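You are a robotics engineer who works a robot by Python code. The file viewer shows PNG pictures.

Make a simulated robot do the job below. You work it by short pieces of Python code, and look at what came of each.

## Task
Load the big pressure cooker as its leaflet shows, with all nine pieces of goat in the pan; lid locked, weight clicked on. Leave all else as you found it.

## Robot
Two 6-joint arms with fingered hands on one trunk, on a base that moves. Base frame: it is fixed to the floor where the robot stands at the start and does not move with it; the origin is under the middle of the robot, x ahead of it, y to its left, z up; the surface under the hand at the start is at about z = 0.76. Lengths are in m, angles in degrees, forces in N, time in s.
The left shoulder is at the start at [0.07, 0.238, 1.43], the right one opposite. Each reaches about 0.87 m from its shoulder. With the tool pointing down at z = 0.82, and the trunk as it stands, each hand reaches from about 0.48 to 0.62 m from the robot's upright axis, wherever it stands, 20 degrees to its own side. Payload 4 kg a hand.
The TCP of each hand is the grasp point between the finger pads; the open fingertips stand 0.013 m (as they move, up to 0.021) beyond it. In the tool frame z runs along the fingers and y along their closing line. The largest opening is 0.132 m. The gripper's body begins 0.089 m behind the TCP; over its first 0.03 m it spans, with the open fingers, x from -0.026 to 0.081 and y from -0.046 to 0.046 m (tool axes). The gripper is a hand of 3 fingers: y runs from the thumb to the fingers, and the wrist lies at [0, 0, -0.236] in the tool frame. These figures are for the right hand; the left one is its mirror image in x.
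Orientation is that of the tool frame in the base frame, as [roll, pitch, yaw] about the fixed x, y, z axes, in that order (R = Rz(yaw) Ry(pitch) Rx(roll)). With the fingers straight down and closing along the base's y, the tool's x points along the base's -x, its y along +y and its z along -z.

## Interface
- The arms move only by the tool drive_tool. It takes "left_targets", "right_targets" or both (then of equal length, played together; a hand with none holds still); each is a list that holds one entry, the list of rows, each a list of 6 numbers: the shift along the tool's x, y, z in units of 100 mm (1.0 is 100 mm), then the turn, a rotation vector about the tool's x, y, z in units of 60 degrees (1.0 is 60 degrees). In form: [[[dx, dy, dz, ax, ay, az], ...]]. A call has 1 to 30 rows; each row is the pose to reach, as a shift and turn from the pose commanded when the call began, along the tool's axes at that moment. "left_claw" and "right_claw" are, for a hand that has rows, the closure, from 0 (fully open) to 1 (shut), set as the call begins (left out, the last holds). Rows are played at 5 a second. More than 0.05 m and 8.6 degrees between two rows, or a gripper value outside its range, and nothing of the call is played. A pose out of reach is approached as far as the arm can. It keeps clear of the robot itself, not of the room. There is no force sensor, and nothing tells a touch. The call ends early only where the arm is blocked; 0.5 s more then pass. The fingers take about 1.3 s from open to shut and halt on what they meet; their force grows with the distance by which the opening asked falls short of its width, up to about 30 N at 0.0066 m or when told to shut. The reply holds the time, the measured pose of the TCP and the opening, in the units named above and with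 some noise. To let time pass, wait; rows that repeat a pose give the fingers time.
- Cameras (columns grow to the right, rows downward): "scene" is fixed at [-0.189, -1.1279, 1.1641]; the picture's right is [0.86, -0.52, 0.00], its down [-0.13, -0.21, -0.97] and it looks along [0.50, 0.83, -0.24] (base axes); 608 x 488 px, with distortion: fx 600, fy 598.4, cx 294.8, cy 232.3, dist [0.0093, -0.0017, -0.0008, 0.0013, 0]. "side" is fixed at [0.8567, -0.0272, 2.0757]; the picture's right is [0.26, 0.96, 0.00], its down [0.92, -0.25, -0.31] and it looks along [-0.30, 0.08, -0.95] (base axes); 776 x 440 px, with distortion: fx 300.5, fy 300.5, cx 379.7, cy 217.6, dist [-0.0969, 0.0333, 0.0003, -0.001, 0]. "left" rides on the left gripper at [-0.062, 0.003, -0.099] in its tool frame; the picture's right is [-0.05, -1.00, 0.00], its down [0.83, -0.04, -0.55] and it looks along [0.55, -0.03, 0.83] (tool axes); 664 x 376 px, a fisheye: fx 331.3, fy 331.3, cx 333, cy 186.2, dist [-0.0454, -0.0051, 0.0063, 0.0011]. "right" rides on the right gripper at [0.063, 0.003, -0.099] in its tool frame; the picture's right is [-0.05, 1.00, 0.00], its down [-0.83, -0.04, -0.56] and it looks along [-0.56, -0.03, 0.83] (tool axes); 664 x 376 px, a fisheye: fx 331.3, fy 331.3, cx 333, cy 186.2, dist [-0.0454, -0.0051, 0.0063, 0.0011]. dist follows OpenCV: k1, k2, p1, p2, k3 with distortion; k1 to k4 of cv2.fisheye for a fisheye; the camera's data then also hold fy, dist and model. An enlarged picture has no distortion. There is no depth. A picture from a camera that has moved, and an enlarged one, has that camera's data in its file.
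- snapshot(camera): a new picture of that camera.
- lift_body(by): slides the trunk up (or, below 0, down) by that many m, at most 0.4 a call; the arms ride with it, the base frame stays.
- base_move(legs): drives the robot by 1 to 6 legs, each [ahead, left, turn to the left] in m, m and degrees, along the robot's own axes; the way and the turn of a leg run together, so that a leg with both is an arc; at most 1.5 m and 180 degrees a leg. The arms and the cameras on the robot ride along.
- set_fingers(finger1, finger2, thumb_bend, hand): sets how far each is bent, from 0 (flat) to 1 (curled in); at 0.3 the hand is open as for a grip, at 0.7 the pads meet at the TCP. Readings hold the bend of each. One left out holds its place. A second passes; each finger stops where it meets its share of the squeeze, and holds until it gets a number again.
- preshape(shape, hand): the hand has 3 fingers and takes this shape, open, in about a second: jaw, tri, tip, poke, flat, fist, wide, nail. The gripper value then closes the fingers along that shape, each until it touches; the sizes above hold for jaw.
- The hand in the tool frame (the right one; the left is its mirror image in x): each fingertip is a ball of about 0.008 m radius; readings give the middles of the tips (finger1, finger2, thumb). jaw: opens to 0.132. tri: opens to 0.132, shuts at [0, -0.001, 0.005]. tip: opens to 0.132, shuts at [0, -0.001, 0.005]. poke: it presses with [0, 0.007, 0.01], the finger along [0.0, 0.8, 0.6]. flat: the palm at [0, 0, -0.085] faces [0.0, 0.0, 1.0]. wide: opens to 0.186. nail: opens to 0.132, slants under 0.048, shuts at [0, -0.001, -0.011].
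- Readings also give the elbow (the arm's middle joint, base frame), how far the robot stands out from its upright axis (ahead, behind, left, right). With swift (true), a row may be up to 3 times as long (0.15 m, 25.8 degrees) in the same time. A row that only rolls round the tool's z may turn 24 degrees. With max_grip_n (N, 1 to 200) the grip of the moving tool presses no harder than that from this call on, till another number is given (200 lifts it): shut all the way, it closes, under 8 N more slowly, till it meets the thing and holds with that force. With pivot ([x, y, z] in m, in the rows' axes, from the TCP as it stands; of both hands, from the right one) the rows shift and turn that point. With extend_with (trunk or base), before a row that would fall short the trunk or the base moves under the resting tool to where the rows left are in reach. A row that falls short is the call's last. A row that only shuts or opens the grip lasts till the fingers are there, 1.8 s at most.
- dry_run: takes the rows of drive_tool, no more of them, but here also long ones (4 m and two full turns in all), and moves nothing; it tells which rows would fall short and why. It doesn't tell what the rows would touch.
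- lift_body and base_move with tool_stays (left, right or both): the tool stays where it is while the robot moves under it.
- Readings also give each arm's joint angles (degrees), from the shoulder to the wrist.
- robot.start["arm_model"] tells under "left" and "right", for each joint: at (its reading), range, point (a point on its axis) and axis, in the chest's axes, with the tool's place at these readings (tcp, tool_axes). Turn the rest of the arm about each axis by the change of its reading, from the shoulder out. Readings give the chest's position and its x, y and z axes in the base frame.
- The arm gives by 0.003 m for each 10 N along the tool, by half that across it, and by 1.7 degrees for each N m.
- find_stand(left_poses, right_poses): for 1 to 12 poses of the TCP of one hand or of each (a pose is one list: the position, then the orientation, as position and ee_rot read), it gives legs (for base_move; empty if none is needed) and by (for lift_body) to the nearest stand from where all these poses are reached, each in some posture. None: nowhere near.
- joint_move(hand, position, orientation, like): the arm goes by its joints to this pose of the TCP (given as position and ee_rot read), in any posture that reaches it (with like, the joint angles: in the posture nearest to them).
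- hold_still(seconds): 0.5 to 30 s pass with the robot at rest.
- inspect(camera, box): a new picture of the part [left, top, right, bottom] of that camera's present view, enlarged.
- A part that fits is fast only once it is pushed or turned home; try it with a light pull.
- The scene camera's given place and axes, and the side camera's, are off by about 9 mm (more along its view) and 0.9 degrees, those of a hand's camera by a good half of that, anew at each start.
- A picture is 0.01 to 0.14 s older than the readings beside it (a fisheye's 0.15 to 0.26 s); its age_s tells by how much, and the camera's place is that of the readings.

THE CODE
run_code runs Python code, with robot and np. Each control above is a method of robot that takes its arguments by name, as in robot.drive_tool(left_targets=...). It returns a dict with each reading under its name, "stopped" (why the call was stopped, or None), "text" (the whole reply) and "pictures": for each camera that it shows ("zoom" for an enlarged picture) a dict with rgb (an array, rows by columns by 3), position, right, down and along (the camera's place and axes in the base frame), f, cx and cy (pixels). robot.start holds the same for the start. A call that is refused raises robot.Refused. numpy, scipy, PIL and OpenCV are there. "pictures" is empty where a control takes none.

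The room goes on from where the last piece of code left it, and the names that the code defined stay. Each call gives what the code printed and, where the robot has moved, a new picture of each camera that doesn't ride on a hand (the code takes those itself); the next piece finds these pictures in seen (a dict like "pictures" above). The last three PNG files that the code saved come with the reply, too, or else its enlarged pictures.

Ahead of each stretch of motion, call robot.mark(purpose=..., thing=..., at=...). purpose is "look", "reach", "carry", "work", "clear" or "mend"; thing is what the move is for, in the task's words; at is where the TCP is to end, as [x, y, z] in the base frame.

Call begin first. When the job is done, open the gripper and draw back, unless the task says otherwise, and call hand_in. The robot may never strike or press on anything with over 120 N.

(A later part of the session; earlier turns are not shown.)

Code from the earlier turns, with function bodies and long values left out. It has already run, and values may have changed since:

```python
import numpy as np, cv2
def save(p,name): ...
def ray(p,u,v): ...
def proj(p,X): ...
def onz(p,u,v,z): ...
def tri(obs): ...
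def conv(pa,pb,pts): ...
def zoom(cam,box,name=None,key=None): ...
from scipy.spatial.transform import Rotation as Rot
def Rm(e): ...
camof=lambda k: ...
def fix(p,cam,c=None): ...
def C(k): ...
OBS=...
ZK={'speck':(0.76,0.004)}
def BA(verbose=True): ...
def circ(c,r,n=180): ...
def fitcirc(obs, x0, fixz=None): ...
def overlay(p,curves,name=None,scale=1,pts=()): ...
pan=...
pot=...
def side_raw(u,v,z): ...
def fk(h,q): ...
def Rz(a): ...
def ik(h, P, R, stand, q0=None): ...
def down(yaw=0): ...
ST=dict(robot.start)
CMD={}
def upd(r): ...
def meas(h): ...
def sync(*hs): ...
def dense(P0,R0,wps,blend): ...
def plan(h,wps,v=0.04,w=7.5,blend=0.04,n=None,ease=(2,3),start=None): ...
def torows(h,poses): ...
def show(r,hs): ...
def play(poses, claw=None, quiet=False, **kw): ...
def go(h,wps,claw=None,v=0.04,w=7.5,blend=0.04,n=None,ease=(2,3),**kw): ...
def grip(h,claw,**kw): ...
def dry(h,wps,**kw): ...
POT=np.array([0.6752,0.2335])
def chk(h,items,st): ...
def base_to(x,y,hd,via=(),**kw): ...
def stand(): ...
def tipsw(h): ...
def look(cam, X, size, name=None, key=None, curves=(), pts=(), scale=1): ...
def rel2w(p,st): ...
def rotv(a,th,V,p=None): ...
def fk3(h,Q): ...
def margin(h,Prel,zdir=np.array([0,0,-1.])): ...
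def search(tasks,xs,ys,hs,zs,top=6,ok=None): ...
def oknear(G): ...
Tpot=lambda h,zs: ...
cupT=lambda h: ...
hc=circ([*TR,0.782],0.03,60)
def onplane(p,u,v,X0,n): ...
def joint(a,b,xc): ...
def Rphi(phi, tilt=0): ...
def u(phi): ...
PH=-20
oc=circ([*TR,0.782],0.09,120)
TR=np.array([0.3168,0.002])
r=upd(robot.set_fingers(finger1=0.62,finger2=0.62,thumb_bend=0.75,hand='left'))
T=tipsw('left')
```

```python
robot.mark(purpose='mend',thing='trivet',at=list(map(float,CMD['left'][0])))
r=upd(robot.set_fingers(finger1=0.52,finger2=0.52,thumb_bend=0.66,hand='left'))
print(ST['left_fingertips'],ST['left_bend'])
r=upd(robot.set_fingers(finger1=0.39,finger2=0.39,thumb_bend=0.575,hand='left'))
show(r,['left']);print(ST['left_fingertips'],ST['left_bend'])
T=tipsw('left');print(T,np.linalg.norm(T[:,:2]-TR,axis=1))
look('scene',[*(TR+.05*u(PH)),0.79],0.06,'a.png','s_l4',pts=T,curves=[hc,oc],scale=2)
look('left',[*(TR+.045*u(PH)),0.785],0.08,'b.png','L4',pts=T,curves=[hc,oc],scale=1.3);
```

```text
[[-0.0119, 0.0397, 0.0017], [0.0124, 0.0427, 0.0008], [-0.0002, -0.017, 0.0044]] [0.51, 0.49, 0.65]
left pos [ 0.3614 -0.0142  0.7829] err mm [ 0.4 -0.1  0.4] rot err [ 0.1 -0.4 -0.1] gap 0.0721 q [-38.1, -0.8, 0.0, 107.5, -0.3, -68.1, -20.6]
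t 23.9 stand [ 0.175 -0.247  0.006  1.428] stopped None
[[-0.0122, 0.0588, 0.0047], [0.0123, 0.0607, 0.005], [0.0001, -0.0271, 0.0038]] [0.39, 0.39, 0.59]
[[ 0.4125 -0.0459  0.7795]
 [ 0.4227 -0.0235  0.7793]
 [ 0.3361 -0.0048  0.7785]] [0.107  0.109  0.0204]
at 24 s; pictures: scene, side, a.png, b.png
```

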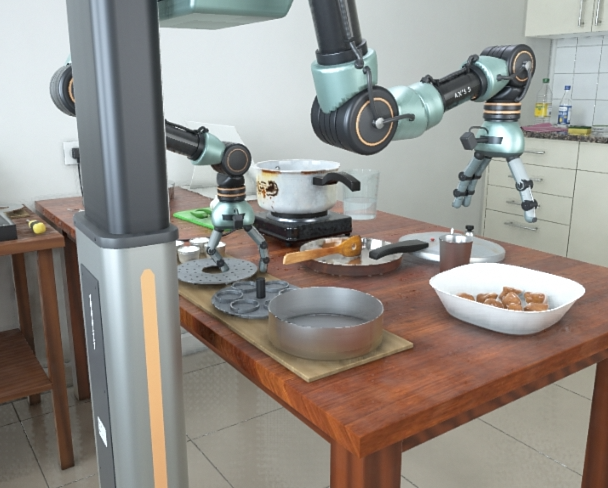

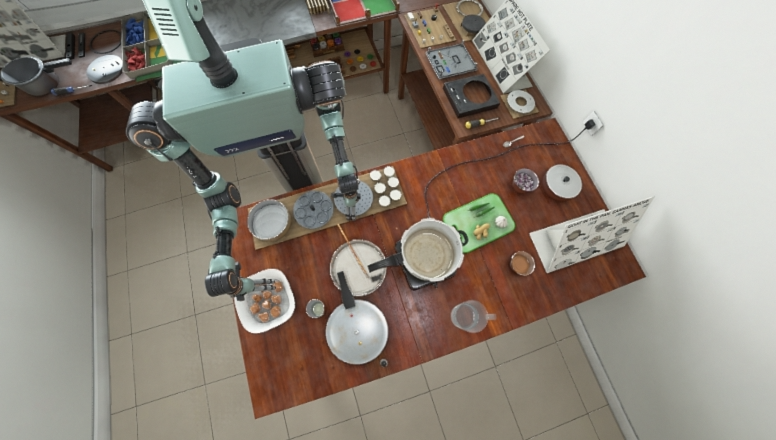

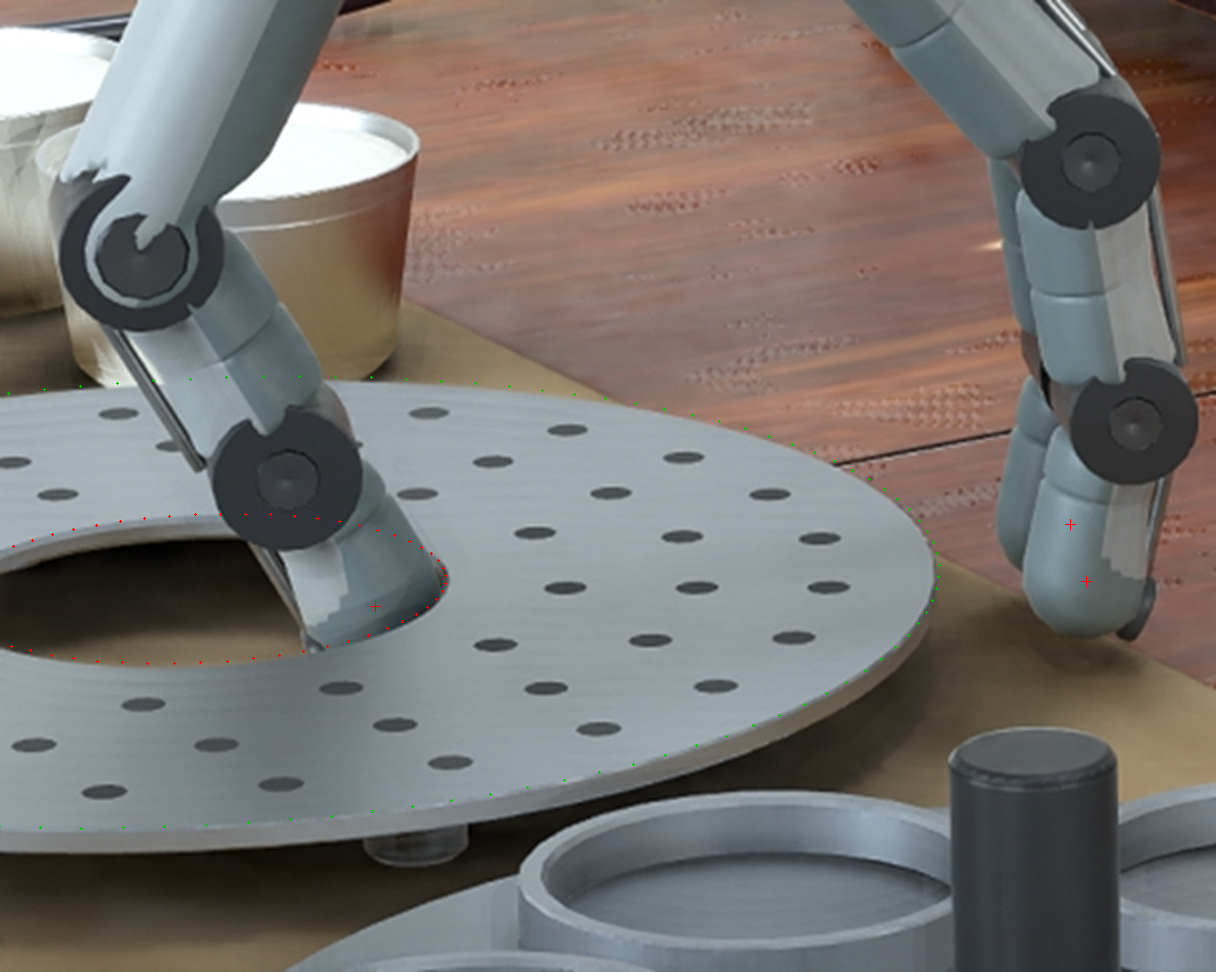

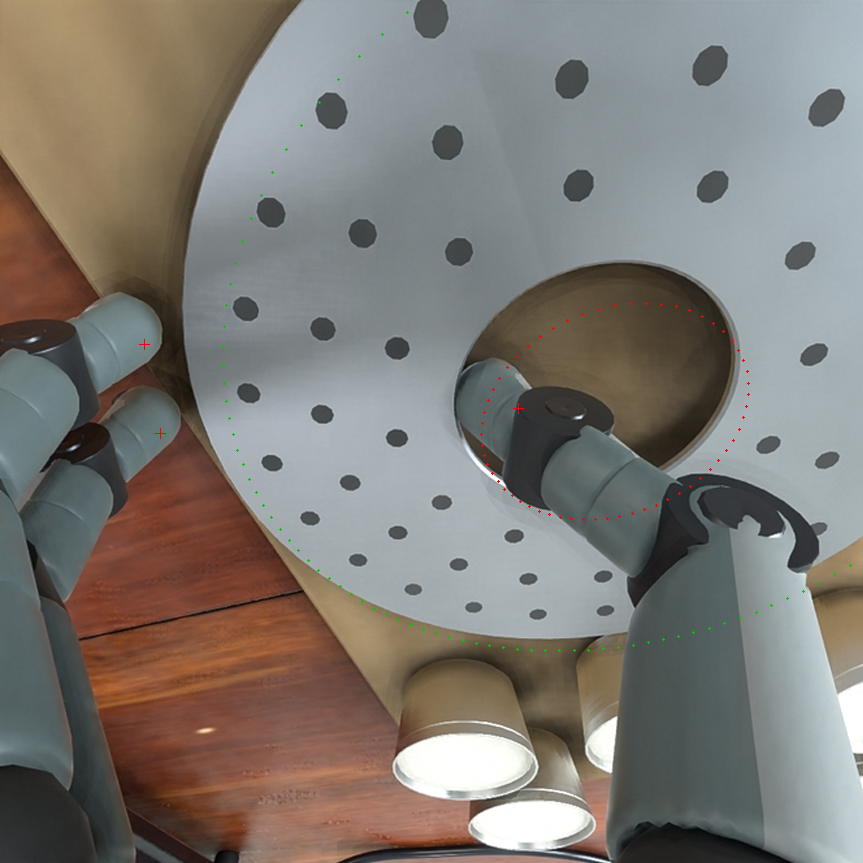

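```python
go('left',[([*(TR+0.047*u(PH)),0.7842],Rphi(PH,1))],v=0.015,max_grip_n=9)
r=upd(robot.set_fingers(finger1=0.458,finger2=0.458,thumb_bend=0.612,hand='left'))
show(r,['left']);print(ST['left_fingertips'],ST['left_bend'])
T=tipsw('left');print(T,np.linalg.norm(T[:,:2]-TR,axis=1))
look('scene',[*(TR+.05*u(PH)),0.79],0.06,'a.png','s_l5',pts=T,curves=[hc,oc],scale=2)
look('left',[*(TR+.045*u(PH)),0.785],0.08,'b.png','L5',pts=T,curves=[hc,oc],scale=1.3);
```

```text
left pos [ 0.3619 -0.0131  0.7832] err mm [ 0.9  1.  -1. ] rot err [ 0.1 -0.4 -0.1] gap 0.0759 q [-38.1, -0.7, 0.0, 107.7, -0.2, -68.2, -20.5]
t 24.7 stand [ 0.175 -0.247  0.     1.428] stopped None
left pos [ 0.3619 -0.0132  0.783 ] err mm [ 0.9  0.9 -1.2] rot err [ 0.1 -0.4 -0.1] gap 0.06 q [-38.1, -0.7, 0.0, 107.7, -0.2, -68.2, -20.5]
t 25.9 stand [ 0.177 -0.247  0.006  1.43 ] stopped None
[[-0.0127, 0.049, 0.0056], [0.0124, 0.0508, 0.0059], [-0.0001, -0.0239, 0.0041]] [0.45, 0.44, 0.61]
[[ 0.4037 -0.042   0.7786]
 [ 0.414  -0.019   0.7784]
 [ 0.3395 -0.0051  0.7783]] [0.0974 0.0994 0.0238]
at 26 s; pictures: scene, side, a.png, b.png
```

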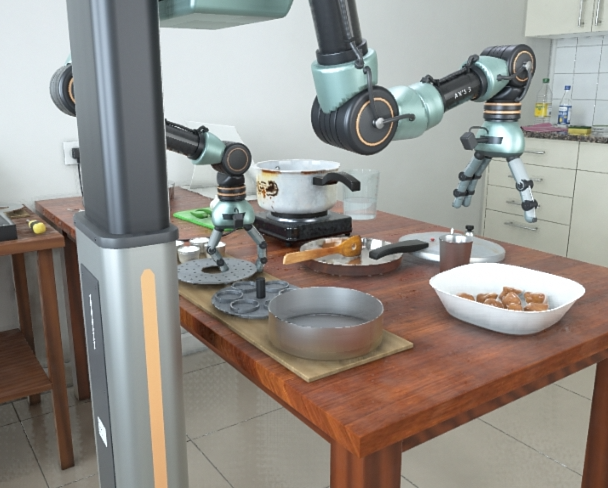

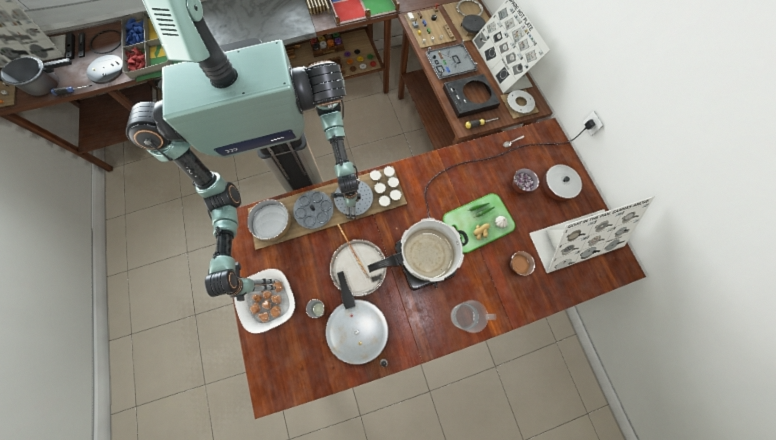

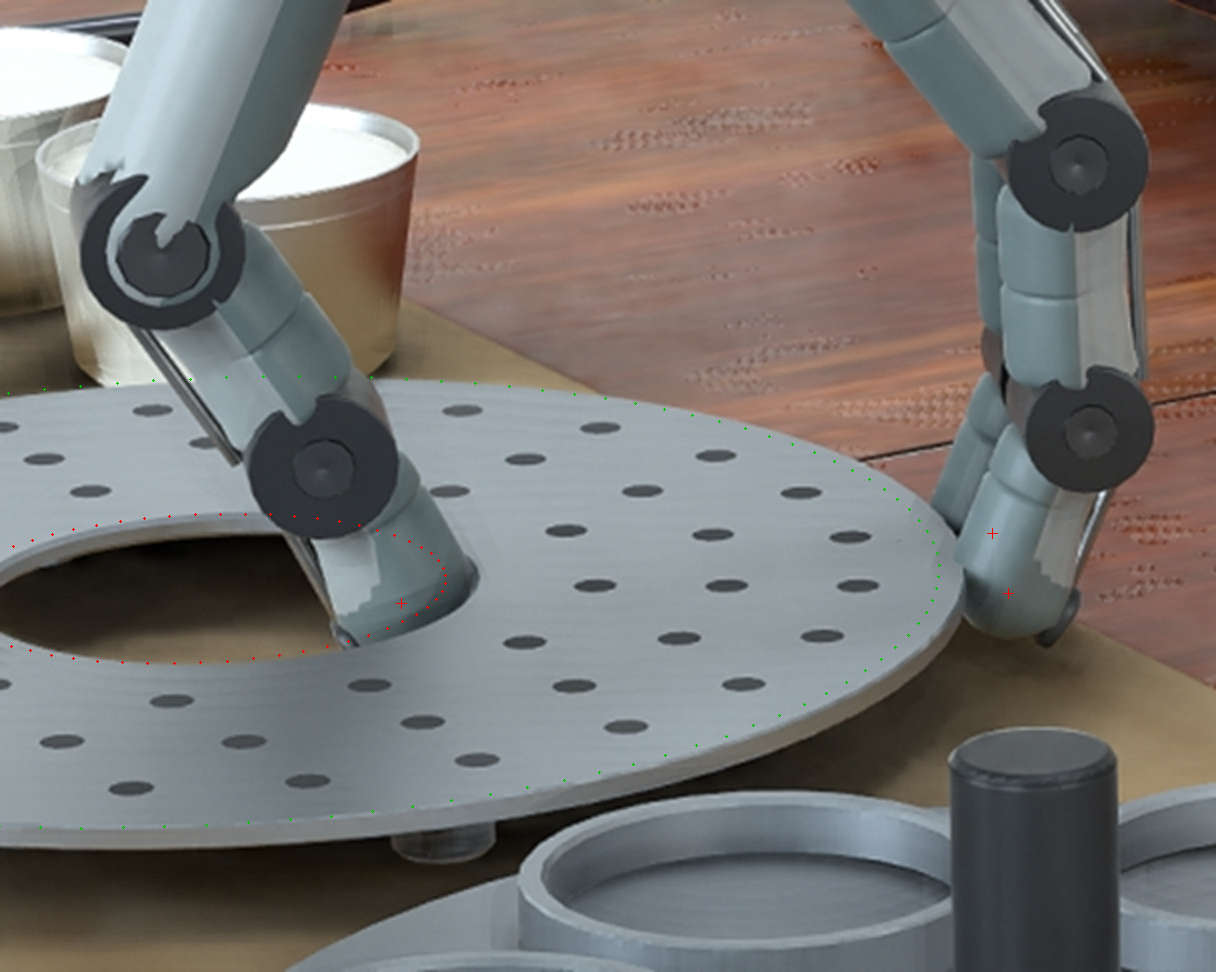

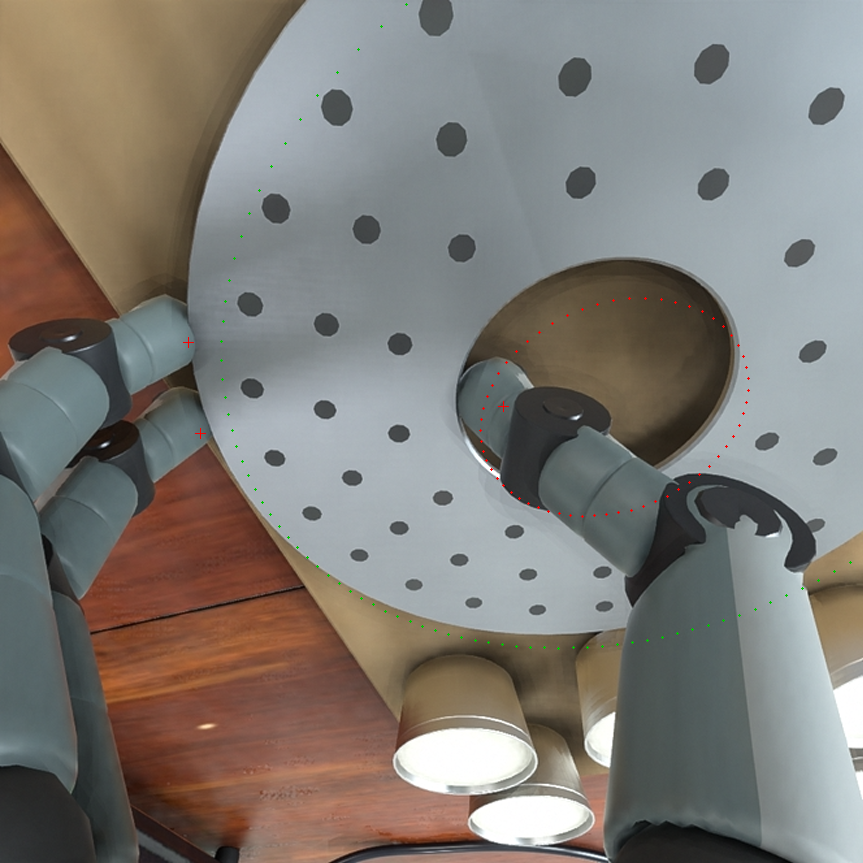

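```python
robot.mark(purpose='carry',thing='trivet',at=[*(POT+.045*u(-55)),0.852])
P0=CMD['left'][0].copy()
go('left',[(P0+[0,0,0.028],None)],v=0.012)
print(ST['left_fingertips'],ST['left_bend'])
T=tipsw('left')
look('scene',[*(TR+.02*u(PH)),0.81],0.1,'a.png','s_l6',pts=T,scale=2)
look('left',[*(TR+.035*u(PH)),0.81],0.09,'b.png','L6',pts=T,scale=1.3);
```

```text
left pos [ 0.3611 -0.0135  0.8121] err mm [ 0.1  0.6 -0.1] rot err [ 0.1 -0.4 -0.1] gap 0.0586 q [-40.2, -0.6, 0.0, 114.0, -0.1, -72.4, -20.5]
t 27.4 stand [ 0.177 -0.247  0.006  1.43 ] stopped None
[[-0.0127, 0.049, 0.0056], [0.0124, 0.0508, 0.0059], [-0.0008, -0.023, 0.0044]] [0.45, 0.44, 0.61]
at 27 s; pictures: scene, side, a.png, b.png
```

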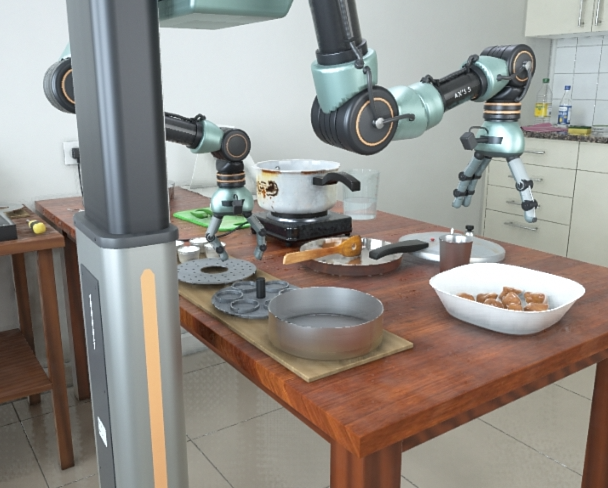

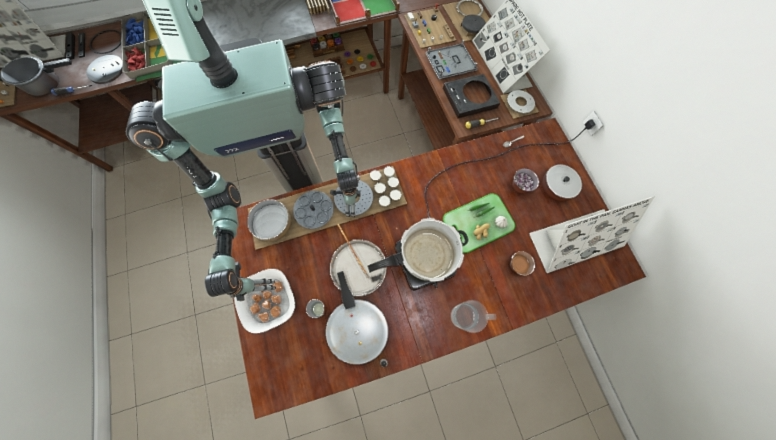

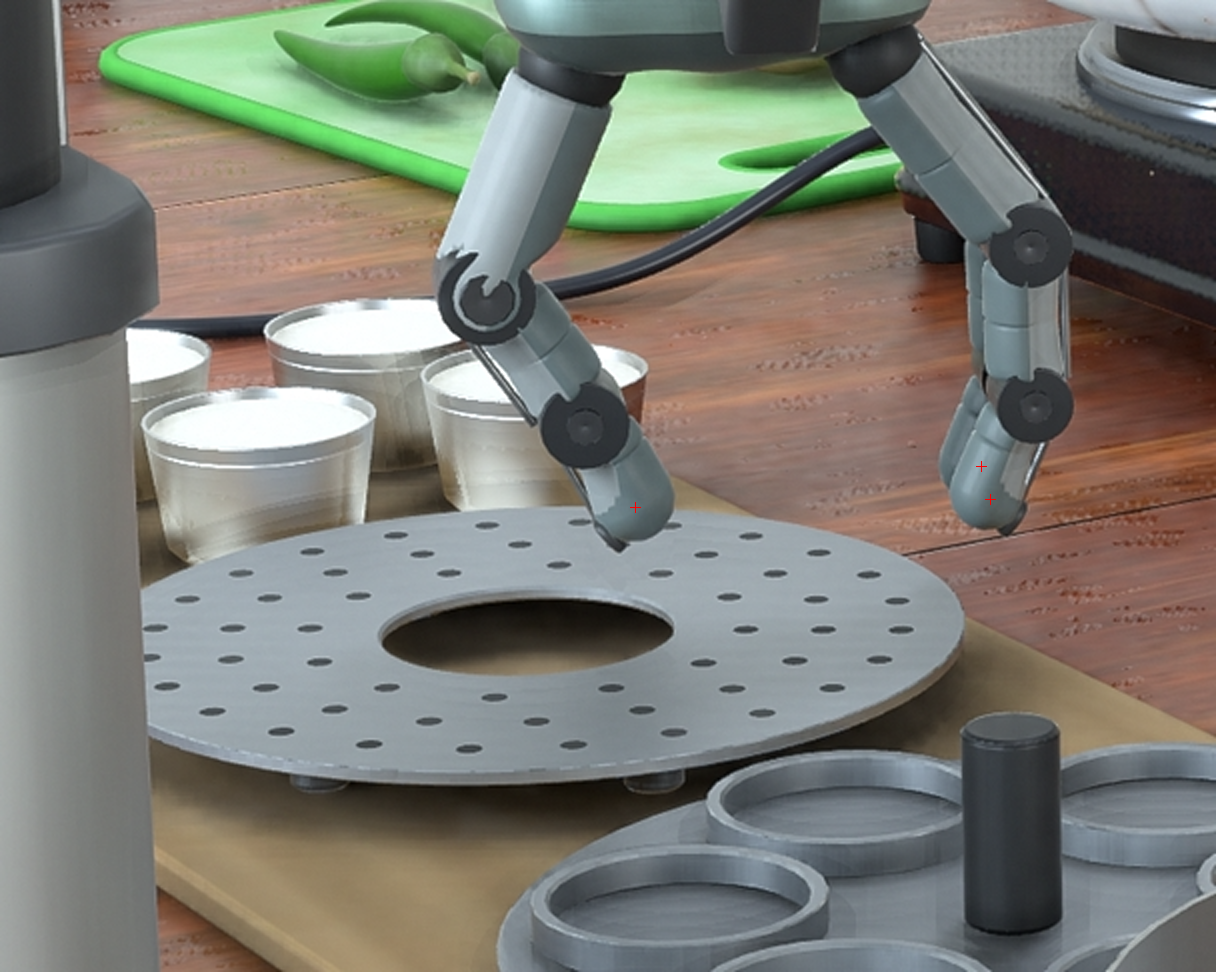

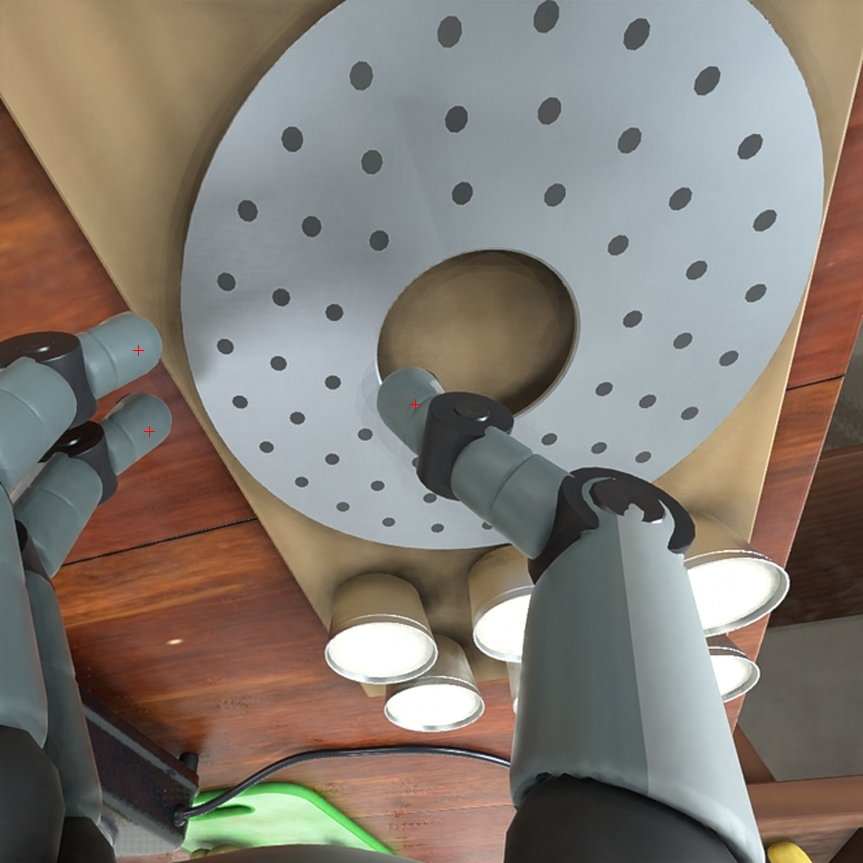

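```python
s=1.3
def add(n,k,x,y,s=1): OBS.setdefault(n,[]).append((k,(x+.5)/s-.5,(y+.5)/s-.5))
add('cF','L3',483,781,s);add('speck','L3',225,763,s)
add('cF','L5',465,765,s);add('cE','L5',532,815,s);add('speck','L5',207,726,s)
add('cF','L6',381,653,s);add('cE','L6',435,709,s);add('speck','L6',176,641,s)
add('cD','s_l6',259,413,2);add('cE','s_l3',208,272,1.5);add('cD','s_l3',132,346,1.5);add('knob','s_l6',1011,727,2)
# trivet holes in its present pose
add('h1','L6',246,210,s);add('h1','L5',336,107,s)
add('h2','L6',226,346,s);add('h2','L5',252,388,s)
add('h3','L6',334,312,s);add('h3','L5',399,344,s)
add('h4','L6',628,140,s);add('h4','L5',826,105,s)
add('h5','L6',389,522,s);add('h5','L5',473,603,s)
for n in ['h1','h2','h3','h4','h5']: ZK[n]=(0.782,0.001)
PT=BA()
for k,pts in [('L6',[(378,360),(495,249),(580,326),(420,275),(555,272),(550,392)]),('L1',[(320,380),(433,273),(549,378),(350,305),(515,305)])]:
    print(k,fitcirc([(C(k),[(a/1.3,b/1.3) for a,b in pts])],[0.317,0,0.782,0.03],fixz=0.782))
print(fitcirc([(C('s_l6'),[(a/2,b/2) for a,b in [(379,637),(527,589),(675,628),(527,675)]])],[0.317,0,0.782,0.03],fixz=0.782))
```

```text
[('cD', 's_cups', array([ 0.6, -2.1])), ('cE', 'L5', array([0.9, 3.7])), ('cE', 's_l3', array([10.2,  1.5])), ('cF', 'L3', array([-1.2,  2.2])), ('cF', 'L5', array([ 1.5, -2.6])), ('h1', 'L5', array([ 9.7, -0.8])), ('h2', 'L6', array([-4.2,  0.1])), ('h2', 'L5', array([ 2.1, -0.1])), ('h3', 'L6', array([-4.4, -0.1])), ('h3', 'L5', array([2.1, 0.1])), ('h4', 'L6', array([-4.9, -1.6])), ('h4', 'L5', array([2. , 1.2])), ('h5', 'L6', array([-2.5, -0.1])), ('K', 's_rh', array([-2.2, -0.5])), ('K', 's_lh', array([-0.6, -2.2])), ('K', 's_lh', array([2.9, 0.6])), ('K', 't_hands', array([ 3.5, -0.7])), ('K', 't_hands', array([2.2, 0. ]))]
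scene [ 2.2 -8.3 -5.8] [-0.02  0.91  0.31]
side [2.8 0.2 5.4] [ 0.13 -0.04  0.22]
left [2.  1.5 1.3] [-0.19 -0.22  0.03]
right [ 2.   1.5 -8.2] [-0.91  0.48 -0.33]
cA [0.2408 0.1903 0.7978]
cB [0.2432 0.1223 0.7978]
cC [0.3    0.1937 0.7978]
cD [0.3112 0.1254 0.7989]
cE [0.3636 0.186  0.7974]
cF [0.3783 0.1281 0.7977]
triv [0.3154 0.0012 0.7826]
knob [ 0.324  -0.1944  0.815 ]
speck [0.5091 0.1493 0.7609]
b1 [0.2057 0.2215 0.7672]
b2 [0.4121 0.2277 0.7759]
b3 [ 0.4368 -0.4854  0.7717]
red [ 0.8236 -0.1353  0.8083]
vent [ 0.8919 -0.1324  0.8262]
wt [ 1.0351 -0.0601  0.7974]
tumb [ 0.7614 -0.2648  0.8469]
rivet [0.6757 0.339  0.9319]
h1 [ 0.3351 -0.0716  0.9253]
h2 [ 0.3908 -0.0269  0.7822]
h3 [ 0.3555 -0.0276  0.782 ]
h4 [ 0.2754 -0.048   0.7812]
h5 [0.3593 0.0624 0.7819]
L6 (array([ 0.3156, -0.0023,  0.782 ,  0.0302]), 0.5441966791084537)
L1 (array([0.3177, 0.0007, 0.782 , 0.0295]), 0.6076441836827166)
(array([ 0.3175, -0.0006,  0.782 ,  0.0301]), 0.4074512788101466)
at 27 s; pictures: none, as the robot has not moved
```

```python
for n in ['h1','h2','h3','h4','h5']: del OBS[n];del ZK[n]
OBS['cE']=[o for o in OBS['cE'] if o[0] not in('s_l3','L5')];OBS['cD']=[o for o in OBS['cD'] if o[0] not in('s_l3','s_l6')]
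OBS['triv'].append(('L1',433/1.3,388/1.3)) if False else None
PT=BA()
def refit():
    global pan,pot
    pan,e=fitcirc([(C('t_pan'),[(221,235),(240,160),(300,100),(380,72),(440,80),(250,315),(300,349),(350,359),(420,345),(490,295),(520,240)]),
     (C('s_pan'),[(209,200),(260,159),(370,141),(480,155),(557,207),(500,252),(390,267),(280,252)])],[0.33,-0.38,0.83,0.09]);print('pan',pan,e)
    pot,e=fitcirc([(C('t_pot'),[(a/2,b/2) for a,b in [(579,385),(712,148),(1020,133),(1211,410),(1100,655),(780,691)]]),
     (C('s_pot2'),[(300,57),(200,61),(400,60),(300,128),(250,127),(200,124)])],[0.68,0.22,0.95,0.116]);print('pot outer',pot,e)
refit()
print(fitcirc([(C('L6'),[(a/1.3,b/1.3) for a,b in [(378,360),(495,249),(580,326),(420,275),(555,272),(550,392)]])],[0.317,0,0.782,0.03],fixz=0.782))
print(fitcirc([(C('s_l6'),[(a/2,b/2) for a,b in [(379,637),(527,589),(675,628),(527,675)]])],[0.317,0,0.782,0.03],fixz=0.782))
p=look('side',[*POT,0.95],0.14,None,'t_pot4')
overlay(p,[circ(pot,pot[3]),circ(pot,0.11),circ(pot,pot[3]+.006)],'a.png',2);
```

```text
[('cF', 'L3', array([-1. ,  2.4])), ('cF', 'L5', array([ 1.6, -2.3])), ('K', 's_rh', array([-2. , -0.3])), ('K', 's_lh', array([3. , 1.4])), ('K', 't_hands', array([ 3.3, -0.5]))]
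scene [ 3.4 -8.6 -4.3] [-0.02  0.84  0.47]
side [2.5 1.2 6.5] [ 0.2  -0.01  0.2 ]
left [2.5 2.6 1.3] [-0.09 -0.36 -0.03]
right [ 2.3  1.5 -7.9] [-0.79  0.55 -0.29]
cA [0.2408 0.1907 0.7988]
cB [0.2433 0.1229 0.7987]
cC [0.3    0.194  0.7987]
cD [0.3107 0.1257 0.7987]
cE [0.3641 0.186  0.7986]
cF [0.3782 0.1284 0.7982]
triv [0.3153 0.0017 0.7833]
knob [ 0.324  -0.1938  0.8154]
speck [0.5087 0.1496 0.7615]
b1 [0.2055 0.2218 0.7685]
b2 [0.4118 0.228  0.7766]
b3 [ 0.4362 -0.485   0.7703]
red [ 0.8229 -0.1347  0.8076]
vent [ 0.8912 -0.1318  0.8253]
wt [ 1.0342 -0.0594  0.7964]
tumb [ 0.7608 -0.2641  0.8461]
rivet [0.6753 0.3391 0.9321]
pan [ 0.3316 -0.3936  0.8254  0.091 ] 1.1063956776322572
pot outer [0.6732 0.2315 0.9547 0.1161] 0.5334190908689747
(array([ 0.3156, -0.0014,  0.782 ,  0.0302]), 0.5273754335524576)
(array([0.3182, 0.002 , 0.782 , 0.0302]), 0.40078000205148034)
at 27 s; pictures: a.png
```

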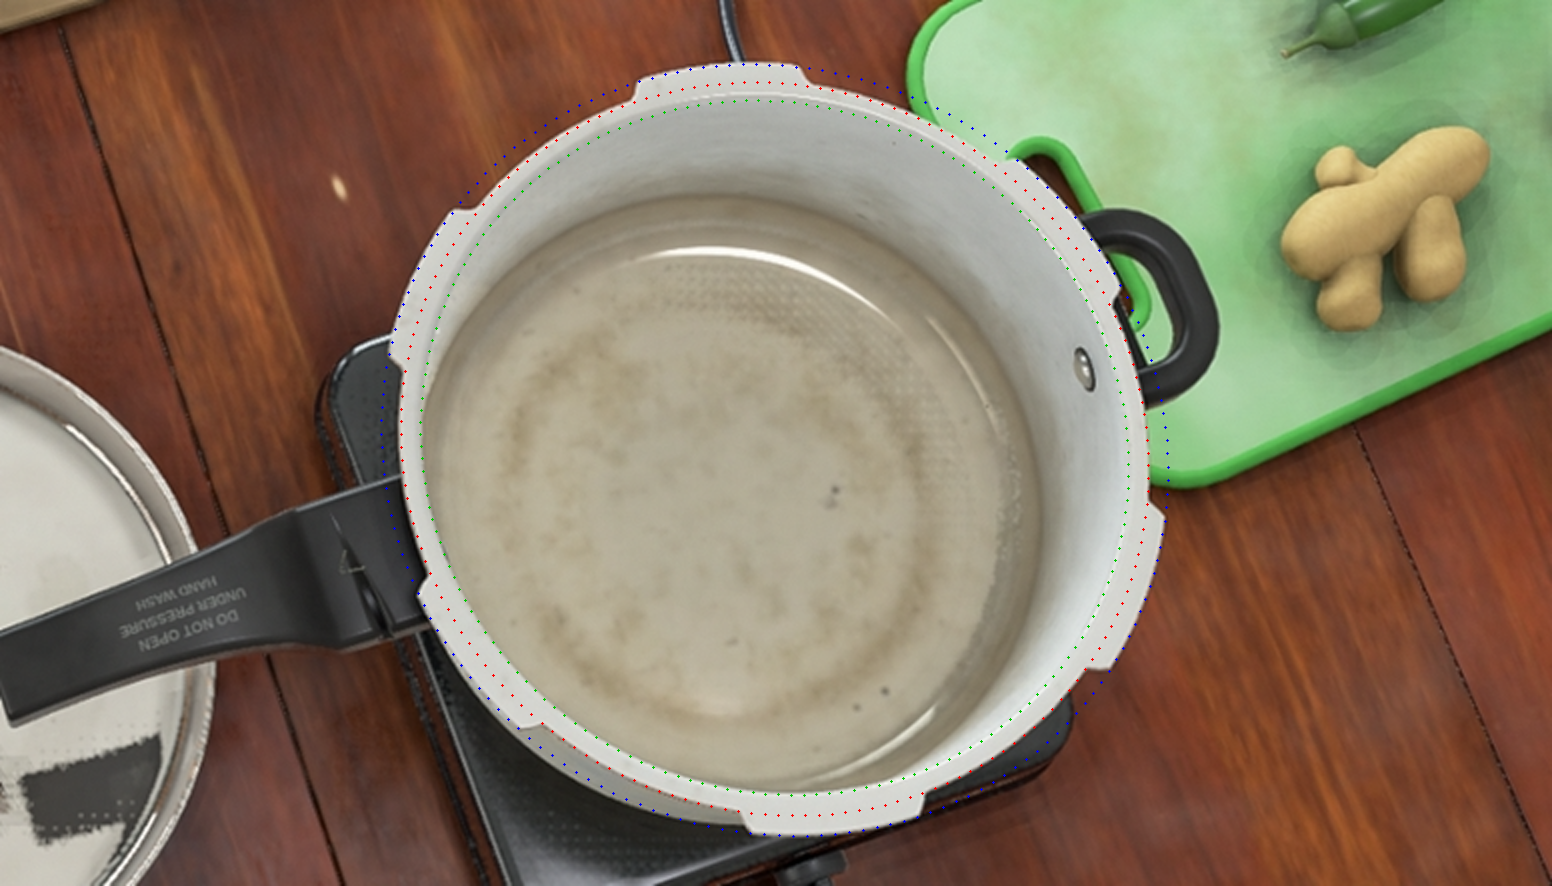

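```python
POT=np.array([0.6735,0.2315]);TR=np.array([0.3165,-0.001])
robot.mark(purpose='mend',thing='trivet',at=[*(TR+0.047*u(PH)),0.7852])
upd(robot.set_fingers(finger1=0.41,finger2=0.41,thumb_bend=0.57,hand='left'))
go('left',[([*(TR+0.047*u(PH)),0.7850],Rphi(PH,1))],v=0.015,max_grip_n=14)
r=upd(robot.set_fingers(finger1=0.478,finger2=0.478,thumb_bend=0.628,hand='left'))
show(r,['left']);print(ST['left_fingertips'],ST['left_bend'])
T=tipsw('left');print(T,np.linalg.norm(T[:,:2]-TR,axis=1))
look('scene',[*(TR+.05*u(PH)),0.79],0.06,'a.png',None,pts=T,curves=[circ([*TR,.7825],.03,60),circ([*TR,.7825],.09,120)],scale=2);
```

```text
left pos [ 0.362  -0.0173  0.7845] err mm [ 1.3 -0.2 -0.5] rot err [ 0.1 -0.4 -0.1] gap 0.073 q [-38.2, -1.3, 0.0, 108.0, -0.7, -68.4, -20.7]
t 29.4 stand [ 0.177 -0.247  0.006  1.43 ] stopped None
left pos [ 0.3621 -0.0173  0.7845] err mm [ 1.4 -0.2 -0.5] rot err [ 0.1 -0.4 -0.1] gap 0.0562 q [-38.2, -1.3, 0.0, 108.0, -0.7, -68.4, -20.7]
t 30.6 stand [ 0.177 -0.247  0.006  1.43 ] stopped None
[[-0.0117, 0.0471, 0.0049], [0.0127, 0.0481, 0.0062], [-0.0001, -0.0229, 0.0039]] [0.46, 0.46, 0.61]
[[ 0.4024 -0.0445  0.7807]
 [ 0.4118 -0.0219  0.7795]
 [ 0.3407 -0.0095  0.78  ]] [0.0963 0.0975 0.0256]
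at 31 s; pictures: scene, side, a.png
```

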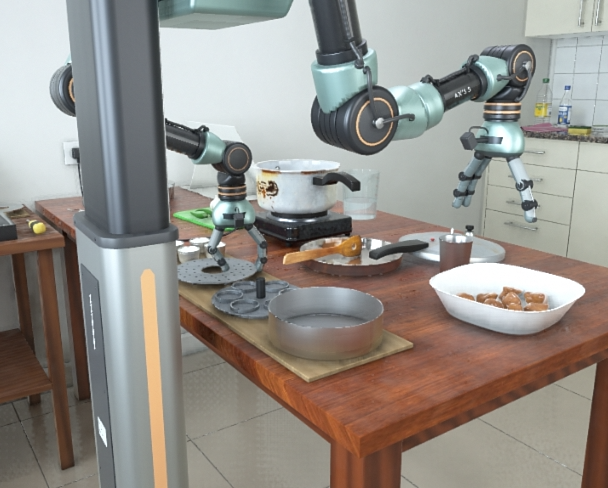

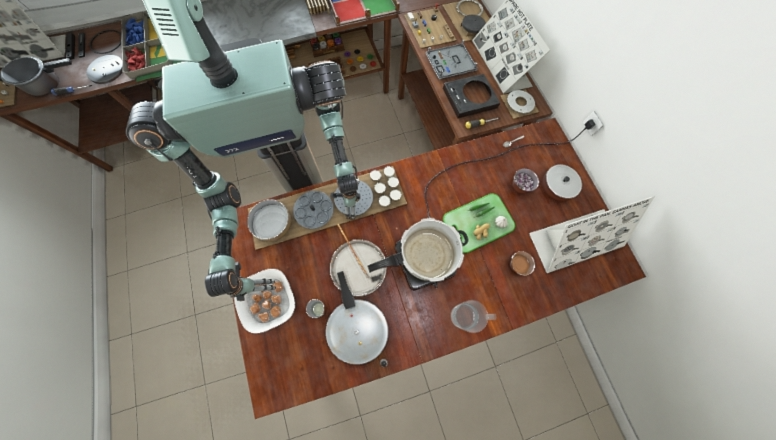

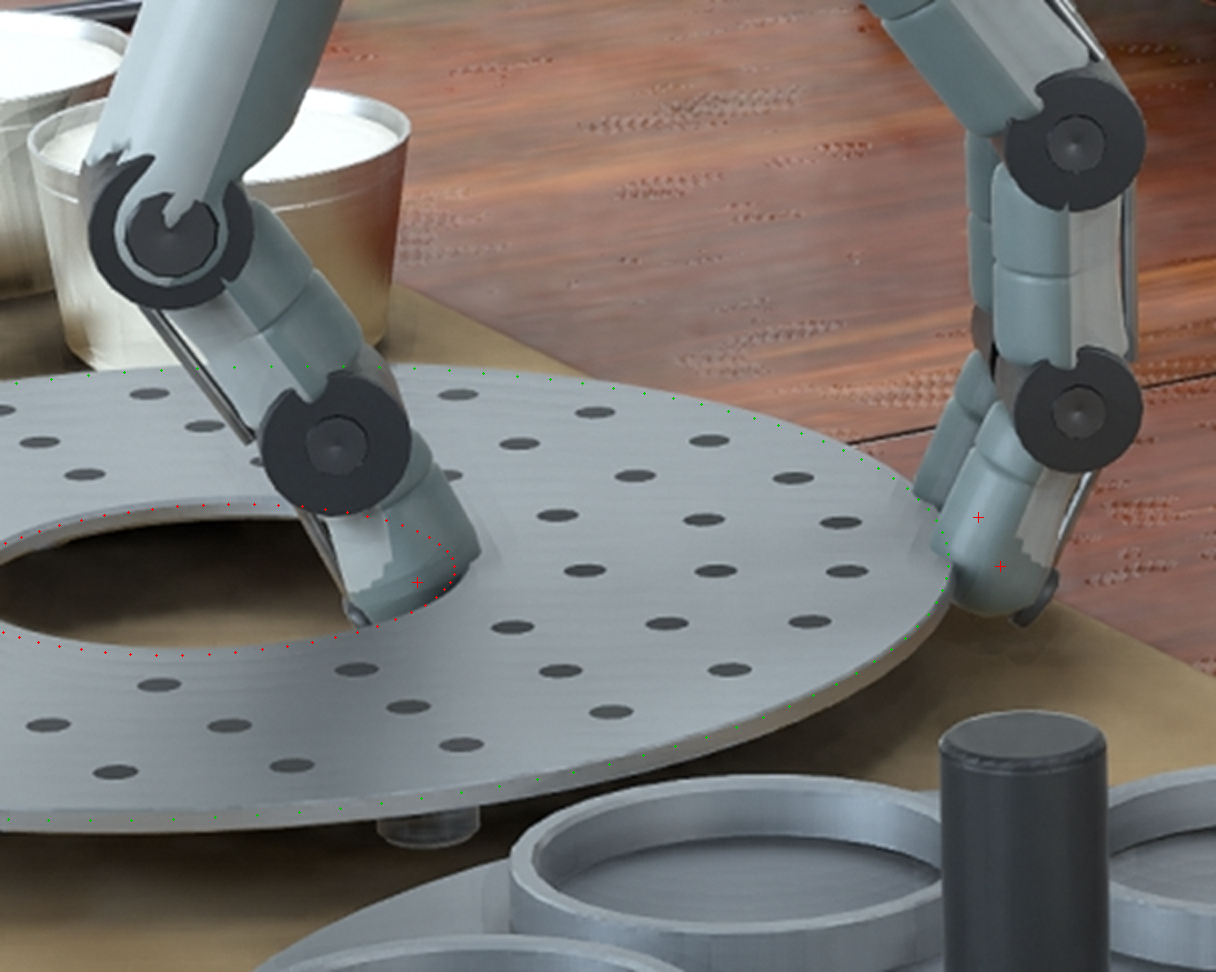

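```python
robot.mark(purpose='carry',thing='trivet',at=[*(POT+.045*u(-55)),0.854])
P0=CMD['left'][0].copy()
go('left',[(P0+[0,0,0.04],None)],v=0.015)
print(ST['left_fingertips'],ST['left_bend'])
T=tipsw('left')
look('scene',[*(TR+.02*u(PH)),0.81],0.1,'a.png','s_l7',pts=T,scale=2,curves=[circ([*TR,.8225],.03,60),circ([*TR,.8225],.09,120)]);
```

```text
left pos [ 0.3612 -0.0181  0.825 ] err mm [ 0.5 -1.  -0. ] rot err [ 0.1 -0.4 -0.1] gap 0.0535 q [-41.0, -1.8, 0.0, 116.8, -1.0, -74.4, -21.1]
t 31.9 stand [ 0.177 -0.247  0.006  1.43 ] stopped None
[[-0.0114, 0.0459, 0.0048], [0.0125, 0.0463, 0.0057], [-0.0001, -0.0219, 0.0039]] [0.47, 0.47, 0.63]
at 32 s; pictures: scene, side, a.png
```

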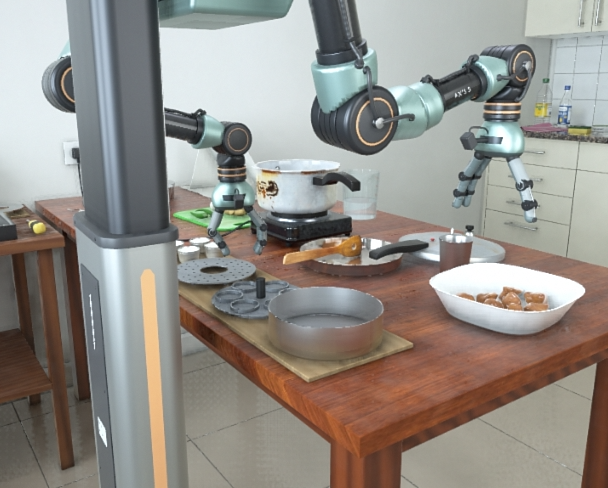

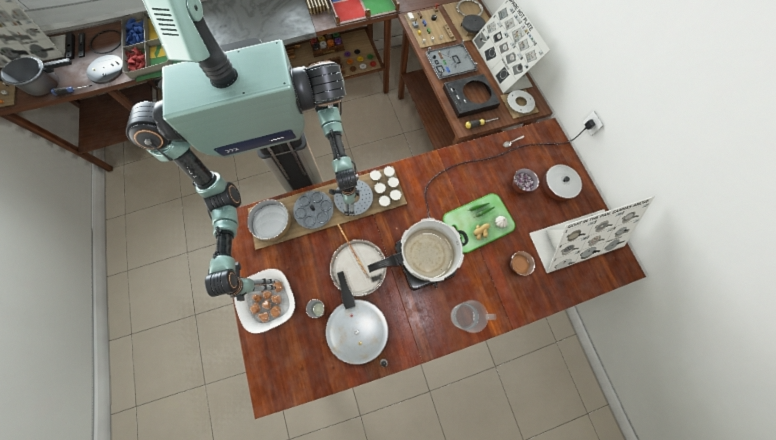

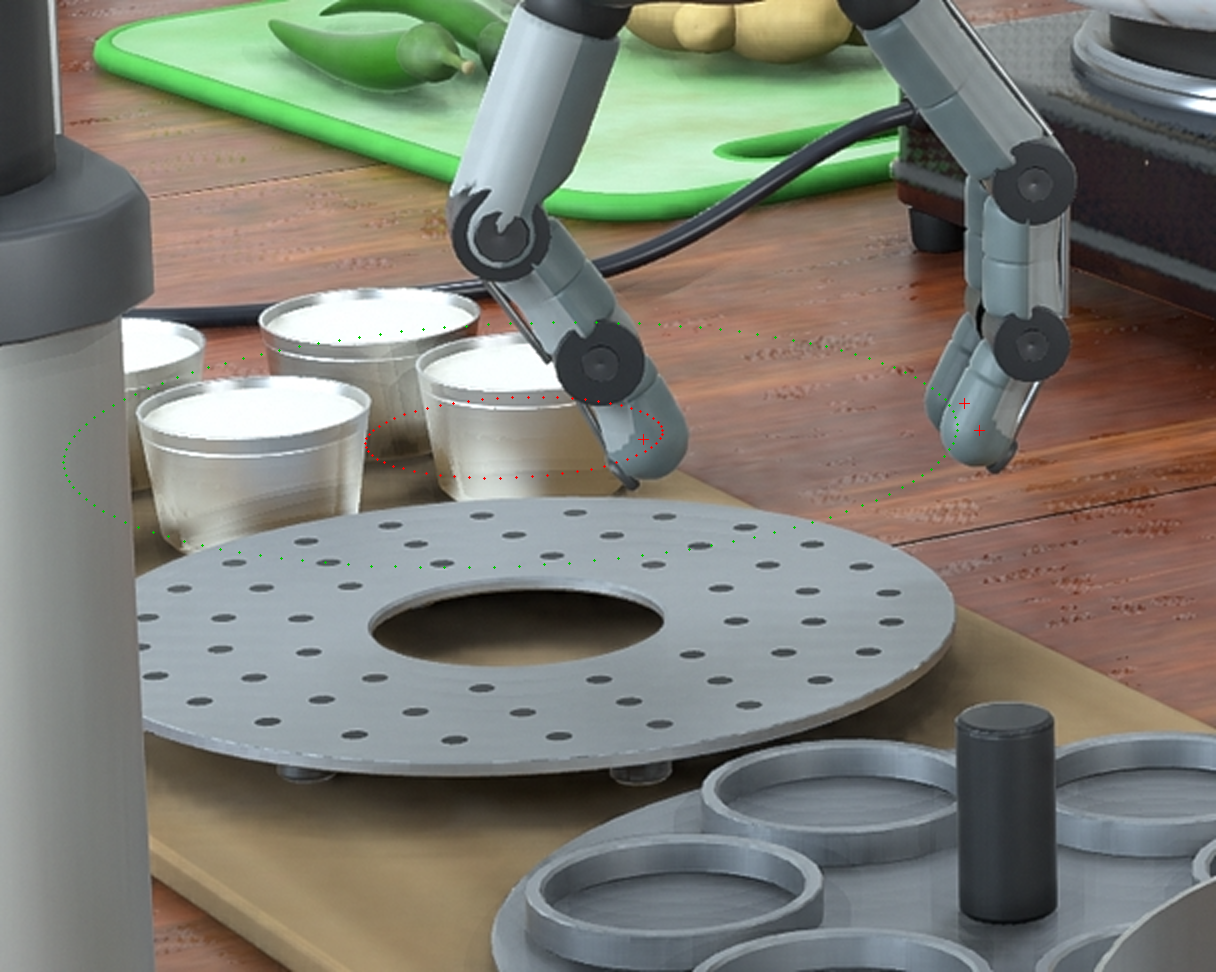

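```python
h_,e=fitcirc([(C('s_l7'),[(a/2,b/2) for a,b in [(368,628),(517,578),(665,617),(517,666)]])],[0.317,0,0.782,0.03],fixz=0.783);print(h_)
robot.mark(purpose='mend',thing='trivet',at=[*(TR+0.035*u(PH)),0.783])
upd(robot.set_fingers(finger1=0.35,finger2=0.35,thumb_bend=0.64,hand='left'))
print(ST['left_fingertips'],ST['left_bend'])
go('left',[([*(TR+0.035*u(PH)),0.803],Rphi(PH,1),0.008),([*(TR+0.035*u(PH)),0.783],Rphi(PH,1))],v=0.015,max_grip_n=20)
T=tipsw('left');print(T,np.linalg.norm(T[:,:2]-TR,axis=1))
r=upd(robot.set_fingers(finger1=0.36,finger2=0.36,thumb_bend=0.755,hand='left'))
show(r,['left']);print(ST['left_fingertips'],ST['left_bend'])
T=tipsw('left');print(T,np.linalg.norm(T[:,:2]-TR,axis=1))
look('scene',[*(TR+.02*u(PH)),0.80],0.1,'a.png',None,pts=T,curves=[circ([*TR,.7825],.03,60),circ([*TR,.7825],.09,120)],scale=2);
```

```text
[ 0.3158 -0.0006  0.783   0.0302]
[[-0.0123, 0.0626, 0.0051], [0.0113, 0.0631, 0.0049], [-0.0005, -0.0188, 0.004]] [0.37, 0.36, 0.64]
left pos [ 0.3492 -0.0132  0.7841] err mm [-0.2 -0.2  1.1] rot err [ 0.1 -0.4 -0.1] gap 0.0697 q [-40.0, -0.4, 0.0, 108.4, 0.0, -67.0, -20.4]
t 34.9 stand [ 0.177 -0.247  0.006  1.43 ] stopped None
[[ 0.4063 -0.0465  0.7806]
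 [ 0.4152 -0.0247  0.7809]
 [ 0.3315 -0.0072  0.7796]] [0.1007 0.1015 0.0162]
left pos [ 0.3509 -0.0128  0.788 ] err mm [1.5 0.2 5. ] rot err [-0.  -0.6 -0.1] gap 0.0488 q [-40.0, -0.4, 0.0, 109.0, 0.1, -67.3, -20.4]
t 36.1 stand [ 0.175 -0.248  0.     1.428] stopped None
[[-0.0126, 0.0665, 0.0051], [0.0113, 0.0655, 0.0035], [-0.0007, 0.0043, -0.0016]] [0.35, 0.35, 0.76]
[[ 0.4091 -0.0475  0.7847]
 [ 0.4164 -0.0247  0.7864]
 [ 0.3547 -0.0149  0.7897]] [0.1037 0.1026 0.0406]
at 36 s; pictures: scene, side, a.png
```

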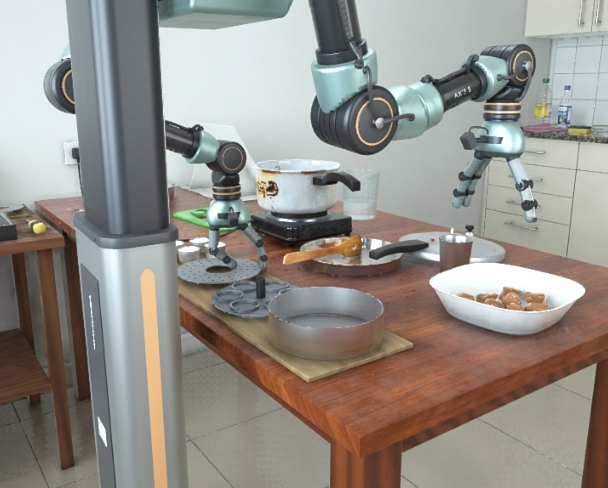

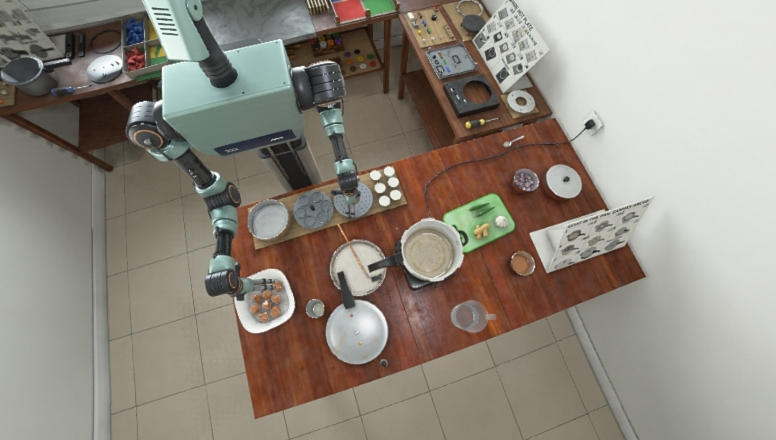

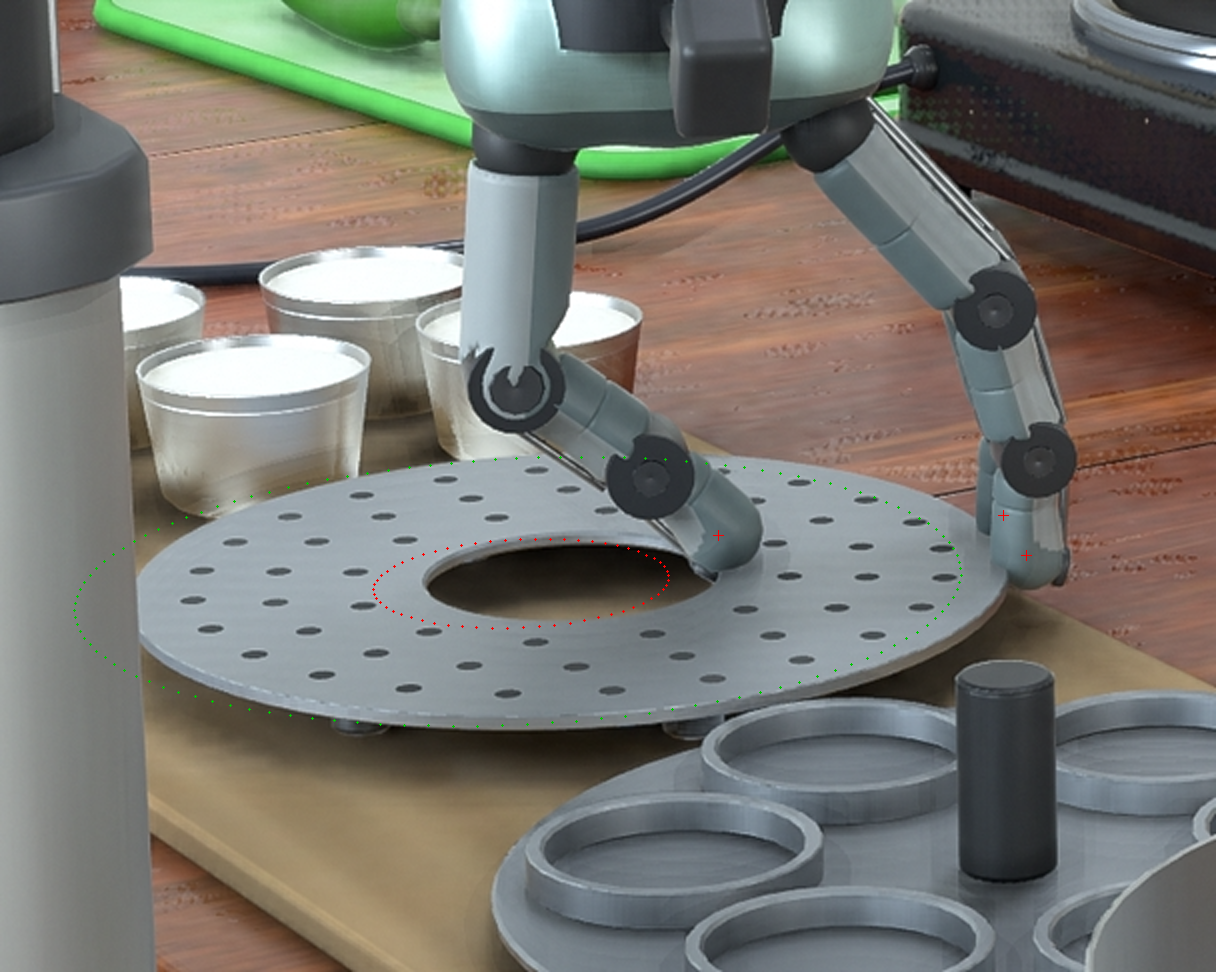

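```python
upd(robot.set_fingers(finger1=0.37,finger2=0.37,thumb_bend=0.60,hand='left'))
print(ST['left_fingertips'],ST['left_bend']);T=tipsw('left');print(T)
look('scene',[*(TR+.02*u(PH)),0.80],0.1,'a.png','s_l8',pts=T,scale=2)
look('left',[*(TR+.035*u(PH)),0.785],0.08,'b.png','L8',pts=T,scale=1.3);
```

```text
[[-0.0119, 0.063, 0.0047], [0.0127, 0.0649, 0.0053], [-0.0001, -0.023, 0.0042]] [0.37, 0.35, 0.61]
[[ 0.4045 -0.0451  0.7812]
 [ 0.4147 -0.0226  0.7807]
 [ 0.3278 -0.0044  0.7796]]
at 37 s; pictures: scene, side, a.png, b.png
```

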